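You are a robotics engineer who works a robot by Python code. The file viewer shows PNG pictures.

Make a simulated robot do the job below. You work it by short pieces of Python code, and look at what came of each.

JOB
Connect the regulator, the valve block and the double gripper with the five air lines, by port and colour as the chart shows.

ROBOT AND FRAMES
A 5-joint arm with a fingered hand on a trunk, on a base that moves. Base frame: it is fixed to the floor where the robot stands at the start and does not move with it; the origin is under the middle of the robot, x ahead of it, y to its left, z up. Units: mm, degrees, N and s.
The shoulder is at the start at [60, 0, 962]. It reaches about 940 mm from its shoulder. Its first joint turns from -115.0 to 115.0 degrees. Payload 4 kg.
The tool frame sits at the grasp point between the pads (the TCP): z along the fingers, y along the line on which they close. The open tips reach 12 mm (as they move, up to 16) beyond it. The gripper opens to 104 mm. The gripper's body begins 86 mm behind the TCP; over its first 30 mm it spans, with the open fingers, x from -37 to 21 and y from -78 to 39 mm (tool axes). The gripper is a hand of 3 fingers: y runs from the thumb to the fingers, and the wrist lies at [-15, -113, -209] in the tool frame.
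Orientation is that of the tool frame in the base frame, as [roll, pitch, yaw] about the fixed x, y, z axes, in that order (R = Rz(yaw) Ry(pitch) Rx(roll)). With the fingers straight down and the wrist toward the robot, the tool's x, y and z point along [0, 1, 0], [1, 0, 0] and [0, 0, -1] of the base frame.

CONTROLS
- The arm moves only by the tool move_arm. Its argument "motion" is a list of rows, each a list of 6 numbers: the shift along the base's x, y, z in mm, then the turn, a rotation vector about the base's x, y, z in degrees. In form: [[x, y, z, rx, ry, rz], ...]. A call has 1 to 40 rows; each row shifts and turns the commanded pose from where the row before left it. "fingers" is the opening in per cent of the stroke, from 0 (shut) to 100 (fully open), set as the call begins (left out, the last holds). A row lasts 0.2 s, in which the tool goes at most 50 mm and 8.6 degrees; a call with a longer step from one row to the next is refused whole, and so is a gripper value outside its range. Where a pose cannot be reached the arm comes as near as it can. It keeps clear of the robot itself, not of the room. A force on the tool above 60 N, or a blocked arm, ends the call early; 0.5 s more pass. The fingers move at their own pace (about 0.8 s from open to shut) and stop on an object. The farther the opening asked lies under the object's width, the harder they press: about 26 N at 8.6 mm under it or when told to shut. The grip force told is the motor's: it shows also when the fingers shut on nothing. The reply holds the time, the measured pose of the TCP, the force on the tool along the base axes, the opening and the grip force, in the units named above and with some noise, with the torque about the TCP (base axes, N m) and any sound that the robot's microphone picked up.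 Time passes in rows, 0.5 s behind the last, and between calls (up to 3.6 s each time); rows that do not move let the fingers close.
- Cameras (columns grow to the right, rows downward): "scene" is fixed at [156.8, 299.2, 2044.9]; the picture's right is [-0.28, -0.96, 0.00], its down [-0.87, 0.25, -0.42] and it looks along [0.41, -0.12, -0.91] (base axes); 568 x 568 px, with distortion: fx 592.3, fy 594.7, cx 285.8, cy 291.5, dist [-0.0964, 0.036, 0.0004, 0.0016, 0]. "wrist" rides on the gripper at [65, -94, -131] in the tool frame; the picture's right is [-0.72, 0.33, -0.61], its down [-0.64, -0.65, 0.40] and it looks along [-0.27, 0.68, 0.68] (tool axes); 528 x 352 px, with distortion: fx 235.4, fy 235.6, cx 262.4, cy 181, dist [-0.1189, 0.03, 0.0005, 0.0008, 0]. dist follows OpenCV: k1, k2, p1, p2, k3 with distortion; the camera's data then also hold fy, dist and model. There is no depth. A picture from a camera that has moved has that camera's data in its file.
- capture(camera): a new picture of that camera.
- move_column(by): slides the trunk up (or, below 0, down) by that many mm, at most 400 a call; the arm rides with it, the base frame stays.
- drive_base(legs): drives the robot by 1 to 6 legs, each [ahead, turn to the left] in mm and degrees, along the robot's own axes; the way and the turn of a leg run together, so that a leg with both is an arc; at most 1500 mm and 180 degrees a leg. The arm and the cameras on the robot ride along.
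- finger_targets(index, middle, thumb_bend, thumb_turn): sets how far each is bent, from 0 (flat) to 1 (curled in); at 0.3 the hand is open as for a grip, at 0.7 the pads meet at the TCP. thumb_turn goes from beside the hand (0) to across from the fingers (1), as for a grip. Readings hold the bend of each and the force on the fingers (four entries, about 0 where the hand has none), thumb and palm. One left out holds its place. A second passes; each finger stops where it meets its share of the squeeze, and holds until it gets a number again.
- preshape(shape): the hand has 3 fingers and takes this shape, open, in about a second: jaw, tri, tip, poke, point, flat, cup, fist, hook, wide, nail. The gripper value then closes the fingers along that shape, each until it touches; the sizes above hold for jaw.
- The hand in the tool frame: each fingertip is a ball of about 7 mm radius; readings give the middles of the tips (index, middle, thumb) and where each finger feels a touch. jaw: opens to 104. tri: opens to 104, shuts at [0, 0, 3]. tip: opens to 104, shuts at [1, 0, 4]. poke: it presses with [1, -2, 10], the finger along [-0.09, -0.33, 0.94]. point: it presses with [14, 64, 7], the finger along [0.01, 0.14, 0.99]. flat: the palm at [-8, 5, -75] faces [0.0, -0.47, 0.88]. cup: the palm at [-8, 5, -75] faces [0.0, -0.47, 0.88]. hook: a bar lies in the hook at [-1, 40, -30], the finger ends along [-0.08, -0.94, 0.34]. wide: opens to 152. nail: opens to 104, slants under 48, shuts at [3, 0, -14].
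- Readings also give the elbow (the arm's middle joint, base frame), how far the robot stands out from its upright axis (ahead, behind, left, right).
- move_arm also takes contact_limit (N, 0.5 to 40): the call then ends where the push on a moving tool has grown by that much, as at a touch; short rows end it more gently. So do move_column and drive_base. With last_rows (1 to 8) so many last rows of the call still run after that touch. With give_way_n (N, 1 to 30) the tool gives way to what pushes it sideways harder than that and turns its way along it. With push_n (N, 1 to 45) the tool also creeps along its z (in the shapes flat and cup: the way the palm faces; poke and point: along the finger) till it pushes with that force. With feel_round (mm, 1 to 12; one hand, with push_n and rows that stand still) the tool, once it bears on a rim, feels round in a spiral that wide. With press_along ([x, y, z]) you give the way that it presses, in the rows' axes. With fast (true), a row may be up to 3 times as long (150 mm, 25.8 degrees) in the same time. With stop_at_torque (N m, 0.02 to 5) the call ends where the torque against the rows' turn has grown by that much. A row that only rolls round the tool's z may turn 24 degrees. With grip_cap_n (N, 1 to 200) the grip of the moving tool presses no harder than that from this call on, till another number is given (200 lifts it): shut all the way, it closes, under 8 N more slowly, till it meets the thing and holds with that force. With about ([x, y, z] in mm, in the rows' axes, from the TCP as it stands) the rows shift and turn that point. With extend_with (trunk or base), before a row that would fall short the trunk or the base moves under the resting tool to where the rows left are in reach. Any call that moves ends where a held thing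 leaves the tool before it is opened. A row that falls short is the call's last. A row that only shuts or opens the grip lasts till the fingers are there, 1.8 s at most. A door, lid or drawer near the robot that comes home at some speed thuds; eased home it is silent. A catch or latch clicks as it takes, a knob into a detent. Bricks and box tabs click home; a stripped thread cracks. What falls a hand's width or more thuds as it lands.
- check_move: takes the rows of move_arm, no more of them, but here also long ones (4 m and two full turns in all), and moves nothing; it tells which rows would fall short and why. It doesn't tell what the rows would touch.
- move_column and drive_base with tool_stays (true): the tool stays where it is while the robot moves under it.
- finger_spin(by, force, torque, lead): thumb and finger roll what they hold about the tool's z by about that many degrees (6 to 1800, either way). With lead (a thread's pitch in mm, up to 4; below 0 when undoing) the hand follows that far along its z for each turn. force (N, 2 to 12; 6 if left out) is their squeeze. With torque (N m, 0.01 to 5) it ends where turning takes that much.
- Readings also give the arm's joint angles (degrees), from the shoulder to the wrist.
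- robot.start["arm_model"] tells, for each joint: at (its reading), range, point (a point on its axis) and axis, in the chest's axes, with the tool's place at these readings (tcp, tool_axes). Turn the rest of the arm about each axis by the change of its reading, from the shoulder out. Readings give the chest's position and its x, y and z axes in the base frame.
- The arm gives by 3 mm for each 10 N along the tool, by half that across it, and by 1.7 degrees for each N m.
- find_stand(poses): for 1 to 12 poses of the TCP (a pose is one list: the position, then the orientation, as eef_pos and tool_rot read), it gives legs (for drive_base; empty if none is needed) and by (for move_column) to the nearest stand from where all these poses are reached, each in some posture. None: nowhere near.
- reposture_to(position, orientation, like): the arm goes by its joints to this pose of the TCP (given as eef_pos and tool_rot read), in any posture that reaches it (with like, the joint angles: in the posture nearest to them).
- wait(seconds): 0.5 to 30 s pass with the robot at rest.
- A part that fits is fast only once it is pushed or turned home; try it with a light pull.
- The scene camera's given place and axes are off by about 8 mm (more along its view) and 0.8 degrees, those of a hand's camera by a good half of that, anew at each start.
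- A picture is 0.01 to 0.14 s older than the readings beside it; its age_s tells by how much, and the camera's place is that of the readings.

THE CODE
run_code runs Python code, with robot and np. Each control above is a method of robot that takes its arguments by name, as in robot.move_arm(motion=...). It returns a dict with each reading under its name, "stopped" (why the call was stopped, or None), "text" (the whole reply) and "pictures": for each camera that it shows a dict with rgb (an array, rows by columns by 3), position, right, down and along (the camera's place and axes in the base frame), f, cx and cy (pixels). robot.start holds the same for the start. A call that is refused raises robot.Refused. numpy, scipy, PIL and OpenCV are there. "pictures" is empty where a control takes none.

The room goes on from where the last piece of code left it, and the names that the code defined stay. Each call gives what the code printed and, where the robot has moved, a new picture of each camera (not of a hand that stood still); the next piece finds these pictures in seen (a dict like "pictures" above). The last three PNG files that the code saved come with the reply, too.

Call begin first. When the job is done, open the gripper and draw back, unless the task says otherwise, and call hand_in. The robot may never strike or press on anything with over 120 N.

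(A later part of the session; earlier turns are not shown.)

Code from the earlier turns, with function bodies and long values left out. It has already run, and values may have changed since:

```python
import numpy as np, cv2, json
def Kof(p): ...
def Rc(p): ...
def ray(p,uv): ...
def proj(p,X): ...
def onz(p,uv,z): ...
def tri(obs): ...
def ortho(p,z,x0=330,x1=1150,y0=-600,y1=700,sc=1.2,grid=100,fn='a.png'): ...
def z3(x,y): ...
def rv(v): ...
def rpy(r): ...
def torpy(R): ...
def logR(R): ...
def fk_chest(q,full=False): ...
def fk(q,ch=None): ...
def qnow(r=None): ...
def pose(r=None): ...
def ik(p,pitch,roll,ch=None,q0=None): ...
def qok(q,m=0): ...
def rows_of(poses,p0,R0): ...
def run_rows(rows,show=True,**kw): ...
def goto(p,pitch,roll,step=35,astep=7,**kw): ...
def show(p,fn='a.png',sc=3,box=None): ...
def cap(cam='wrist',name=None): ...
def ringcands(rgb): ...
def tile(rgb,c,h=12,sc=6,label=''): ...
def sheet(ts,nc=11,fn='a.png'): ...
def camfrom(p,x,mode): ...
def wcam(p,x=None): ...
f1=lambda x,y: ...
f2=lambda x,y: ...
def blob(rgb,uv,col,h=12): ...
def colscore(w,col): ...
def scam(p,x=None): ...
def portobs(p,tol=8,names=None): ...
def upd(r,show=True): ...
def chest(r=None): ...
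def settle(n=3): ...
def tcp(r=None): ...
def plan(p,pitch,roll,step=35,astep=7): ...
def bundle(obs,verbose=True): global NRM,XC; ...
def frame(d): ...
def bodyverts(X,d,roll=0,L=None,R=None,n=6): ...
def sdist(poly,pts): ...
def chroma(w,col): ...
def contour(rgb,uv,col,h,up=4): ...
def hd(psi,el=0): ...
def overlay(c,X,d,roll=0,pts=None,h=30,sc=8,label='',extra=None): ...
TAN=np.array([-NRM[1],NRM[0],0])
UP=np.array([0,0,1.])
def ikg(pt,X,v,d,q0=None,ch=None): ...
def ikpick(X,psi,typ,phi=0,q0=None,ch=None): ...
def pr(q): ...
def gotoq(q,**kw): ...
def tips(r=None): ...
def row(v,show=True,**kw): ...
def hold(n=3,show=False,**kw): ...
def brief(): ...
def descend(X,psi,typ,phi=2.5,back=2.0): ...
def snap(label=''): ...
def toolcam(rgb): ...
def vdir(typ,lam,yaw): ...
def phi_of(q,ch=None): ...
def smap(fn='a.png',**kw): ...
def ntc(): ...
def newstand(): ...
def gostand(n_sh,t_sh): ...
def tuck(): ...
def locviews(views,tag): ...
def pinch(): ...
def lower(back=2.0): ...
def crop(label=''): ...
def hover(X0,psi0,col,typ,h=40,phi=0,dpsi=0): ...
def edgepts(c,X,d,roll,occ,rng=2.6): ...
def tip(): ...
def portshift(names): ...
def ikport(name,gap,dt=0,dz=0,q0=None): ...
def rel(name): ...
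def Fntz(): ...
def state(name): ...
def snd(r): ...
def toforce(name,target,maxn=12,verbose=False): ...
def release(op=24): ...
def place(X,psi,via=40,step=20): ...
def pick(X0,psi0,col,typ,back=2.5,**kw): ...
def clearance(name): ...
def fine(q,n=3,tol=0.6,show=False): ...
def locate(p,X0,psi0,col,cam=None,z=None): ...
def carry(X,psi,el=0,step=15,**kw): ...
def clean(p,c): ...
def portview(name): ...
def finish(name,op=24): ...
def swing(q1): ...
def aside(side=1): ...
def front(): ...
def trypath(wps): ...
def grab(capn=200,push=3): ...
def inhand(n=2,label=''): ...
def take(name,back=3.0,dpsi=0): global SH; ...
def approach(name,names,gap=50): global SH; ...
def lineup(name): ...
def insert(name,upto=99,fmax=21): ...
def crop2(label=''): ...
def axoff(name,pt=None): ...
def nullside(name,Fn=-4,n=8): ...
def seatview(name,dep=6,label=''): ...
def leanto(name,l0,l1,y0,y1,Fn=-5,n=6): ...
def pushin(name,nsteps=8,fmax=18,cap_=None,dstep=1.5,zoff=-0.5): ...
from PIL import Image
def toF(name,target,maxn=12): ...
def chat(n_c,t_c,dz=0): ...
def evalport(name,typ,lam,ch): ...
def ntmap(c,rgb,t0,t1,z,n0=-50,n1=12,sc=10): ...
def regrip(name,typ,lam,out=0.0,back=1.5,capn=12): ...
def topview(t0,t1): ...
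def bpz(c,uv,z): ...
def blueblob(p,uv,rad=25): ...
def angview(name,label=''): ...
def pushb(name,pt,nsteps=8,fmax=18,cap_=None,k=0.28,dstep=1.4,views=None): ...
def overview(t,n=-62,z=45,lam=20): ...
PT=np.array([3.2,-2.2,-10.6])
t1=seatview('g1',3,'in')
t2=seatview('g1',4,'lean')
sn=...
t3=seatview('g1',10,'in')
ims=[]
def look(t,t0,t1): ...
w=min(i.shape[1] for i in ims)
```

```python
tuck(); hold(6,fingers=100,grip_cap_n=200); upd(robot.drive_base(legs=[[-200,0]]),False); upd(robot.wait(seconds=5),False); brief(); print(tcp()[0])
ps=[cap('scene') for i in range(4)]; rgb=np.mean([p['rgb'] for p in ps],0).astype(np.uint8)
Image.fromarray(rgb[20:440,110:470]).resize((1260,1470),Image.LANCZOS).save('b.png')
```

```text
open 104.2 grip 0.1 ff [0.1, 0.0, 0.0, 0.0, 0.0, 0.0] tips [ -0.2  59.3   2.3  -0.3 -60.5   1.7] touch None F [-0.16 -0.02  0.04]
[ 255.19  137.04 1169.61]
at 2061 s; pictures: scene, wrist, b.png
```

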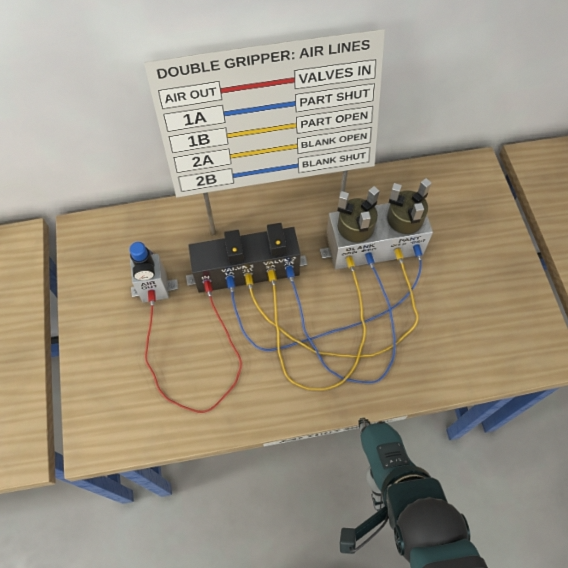

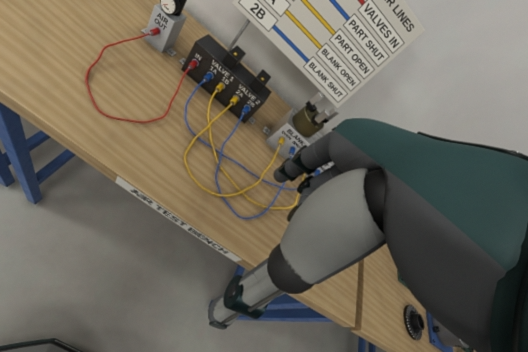

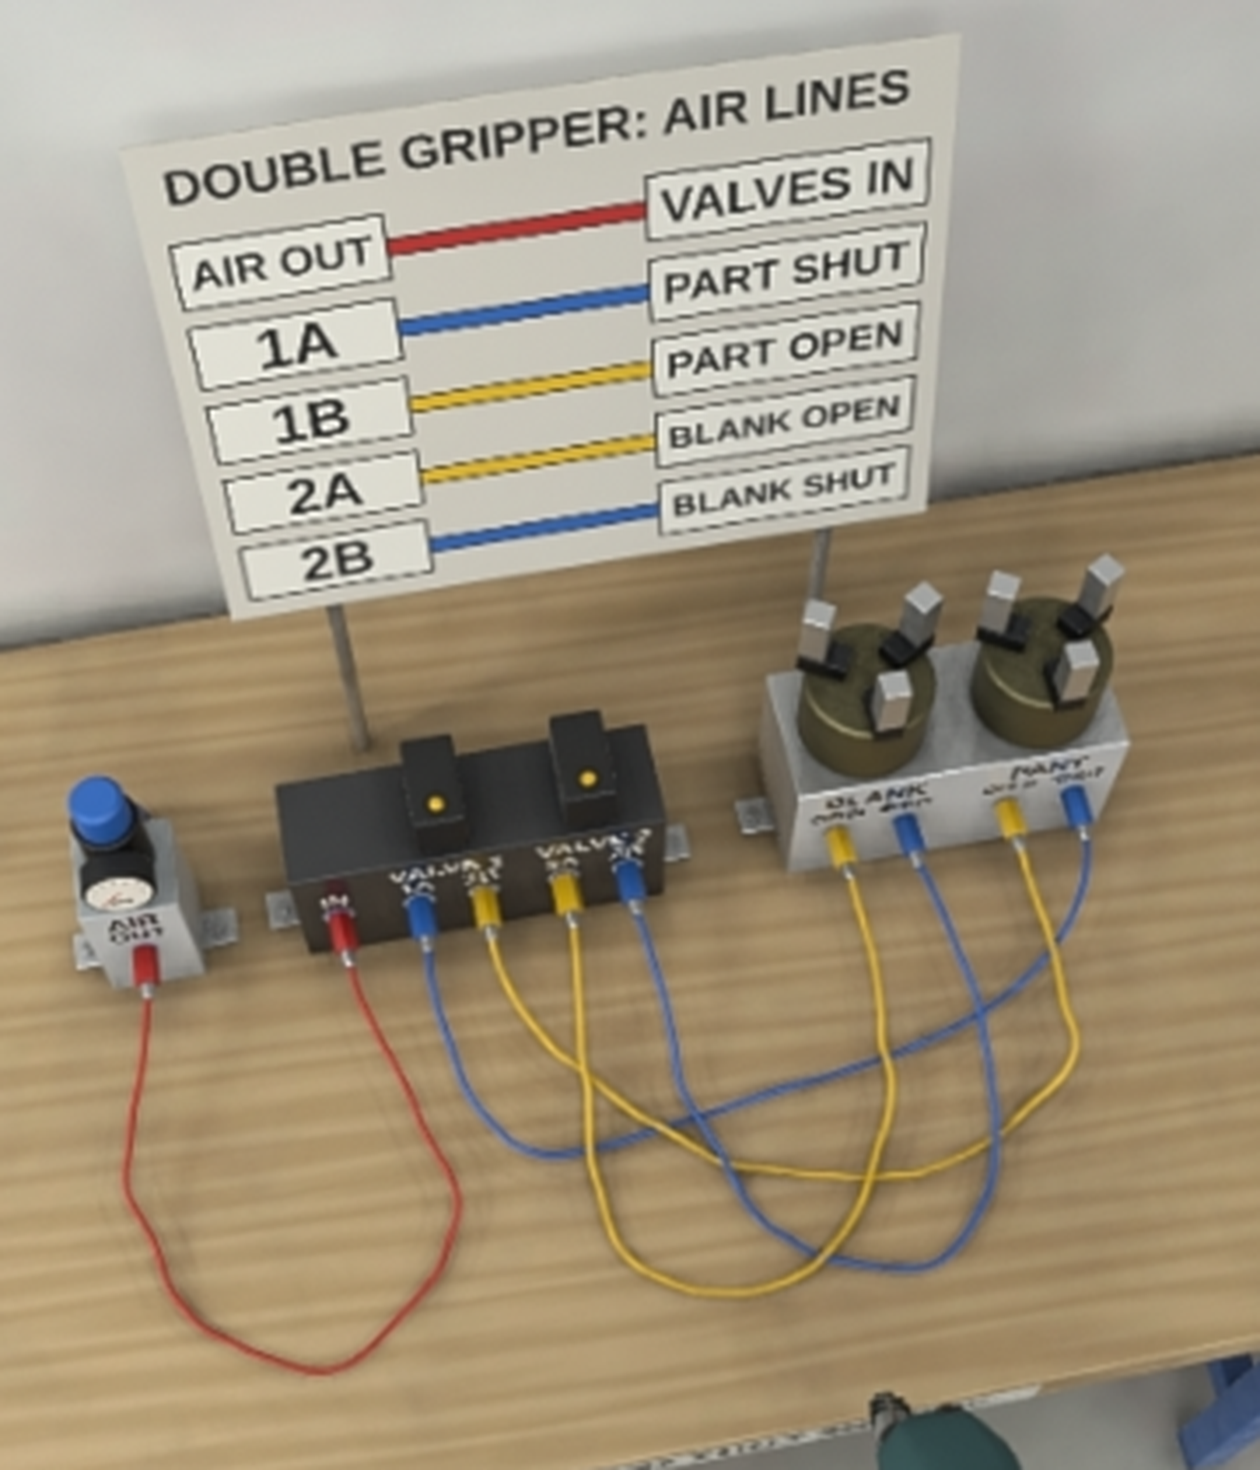

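Request:
hand_in()

```text
Handed in.
```

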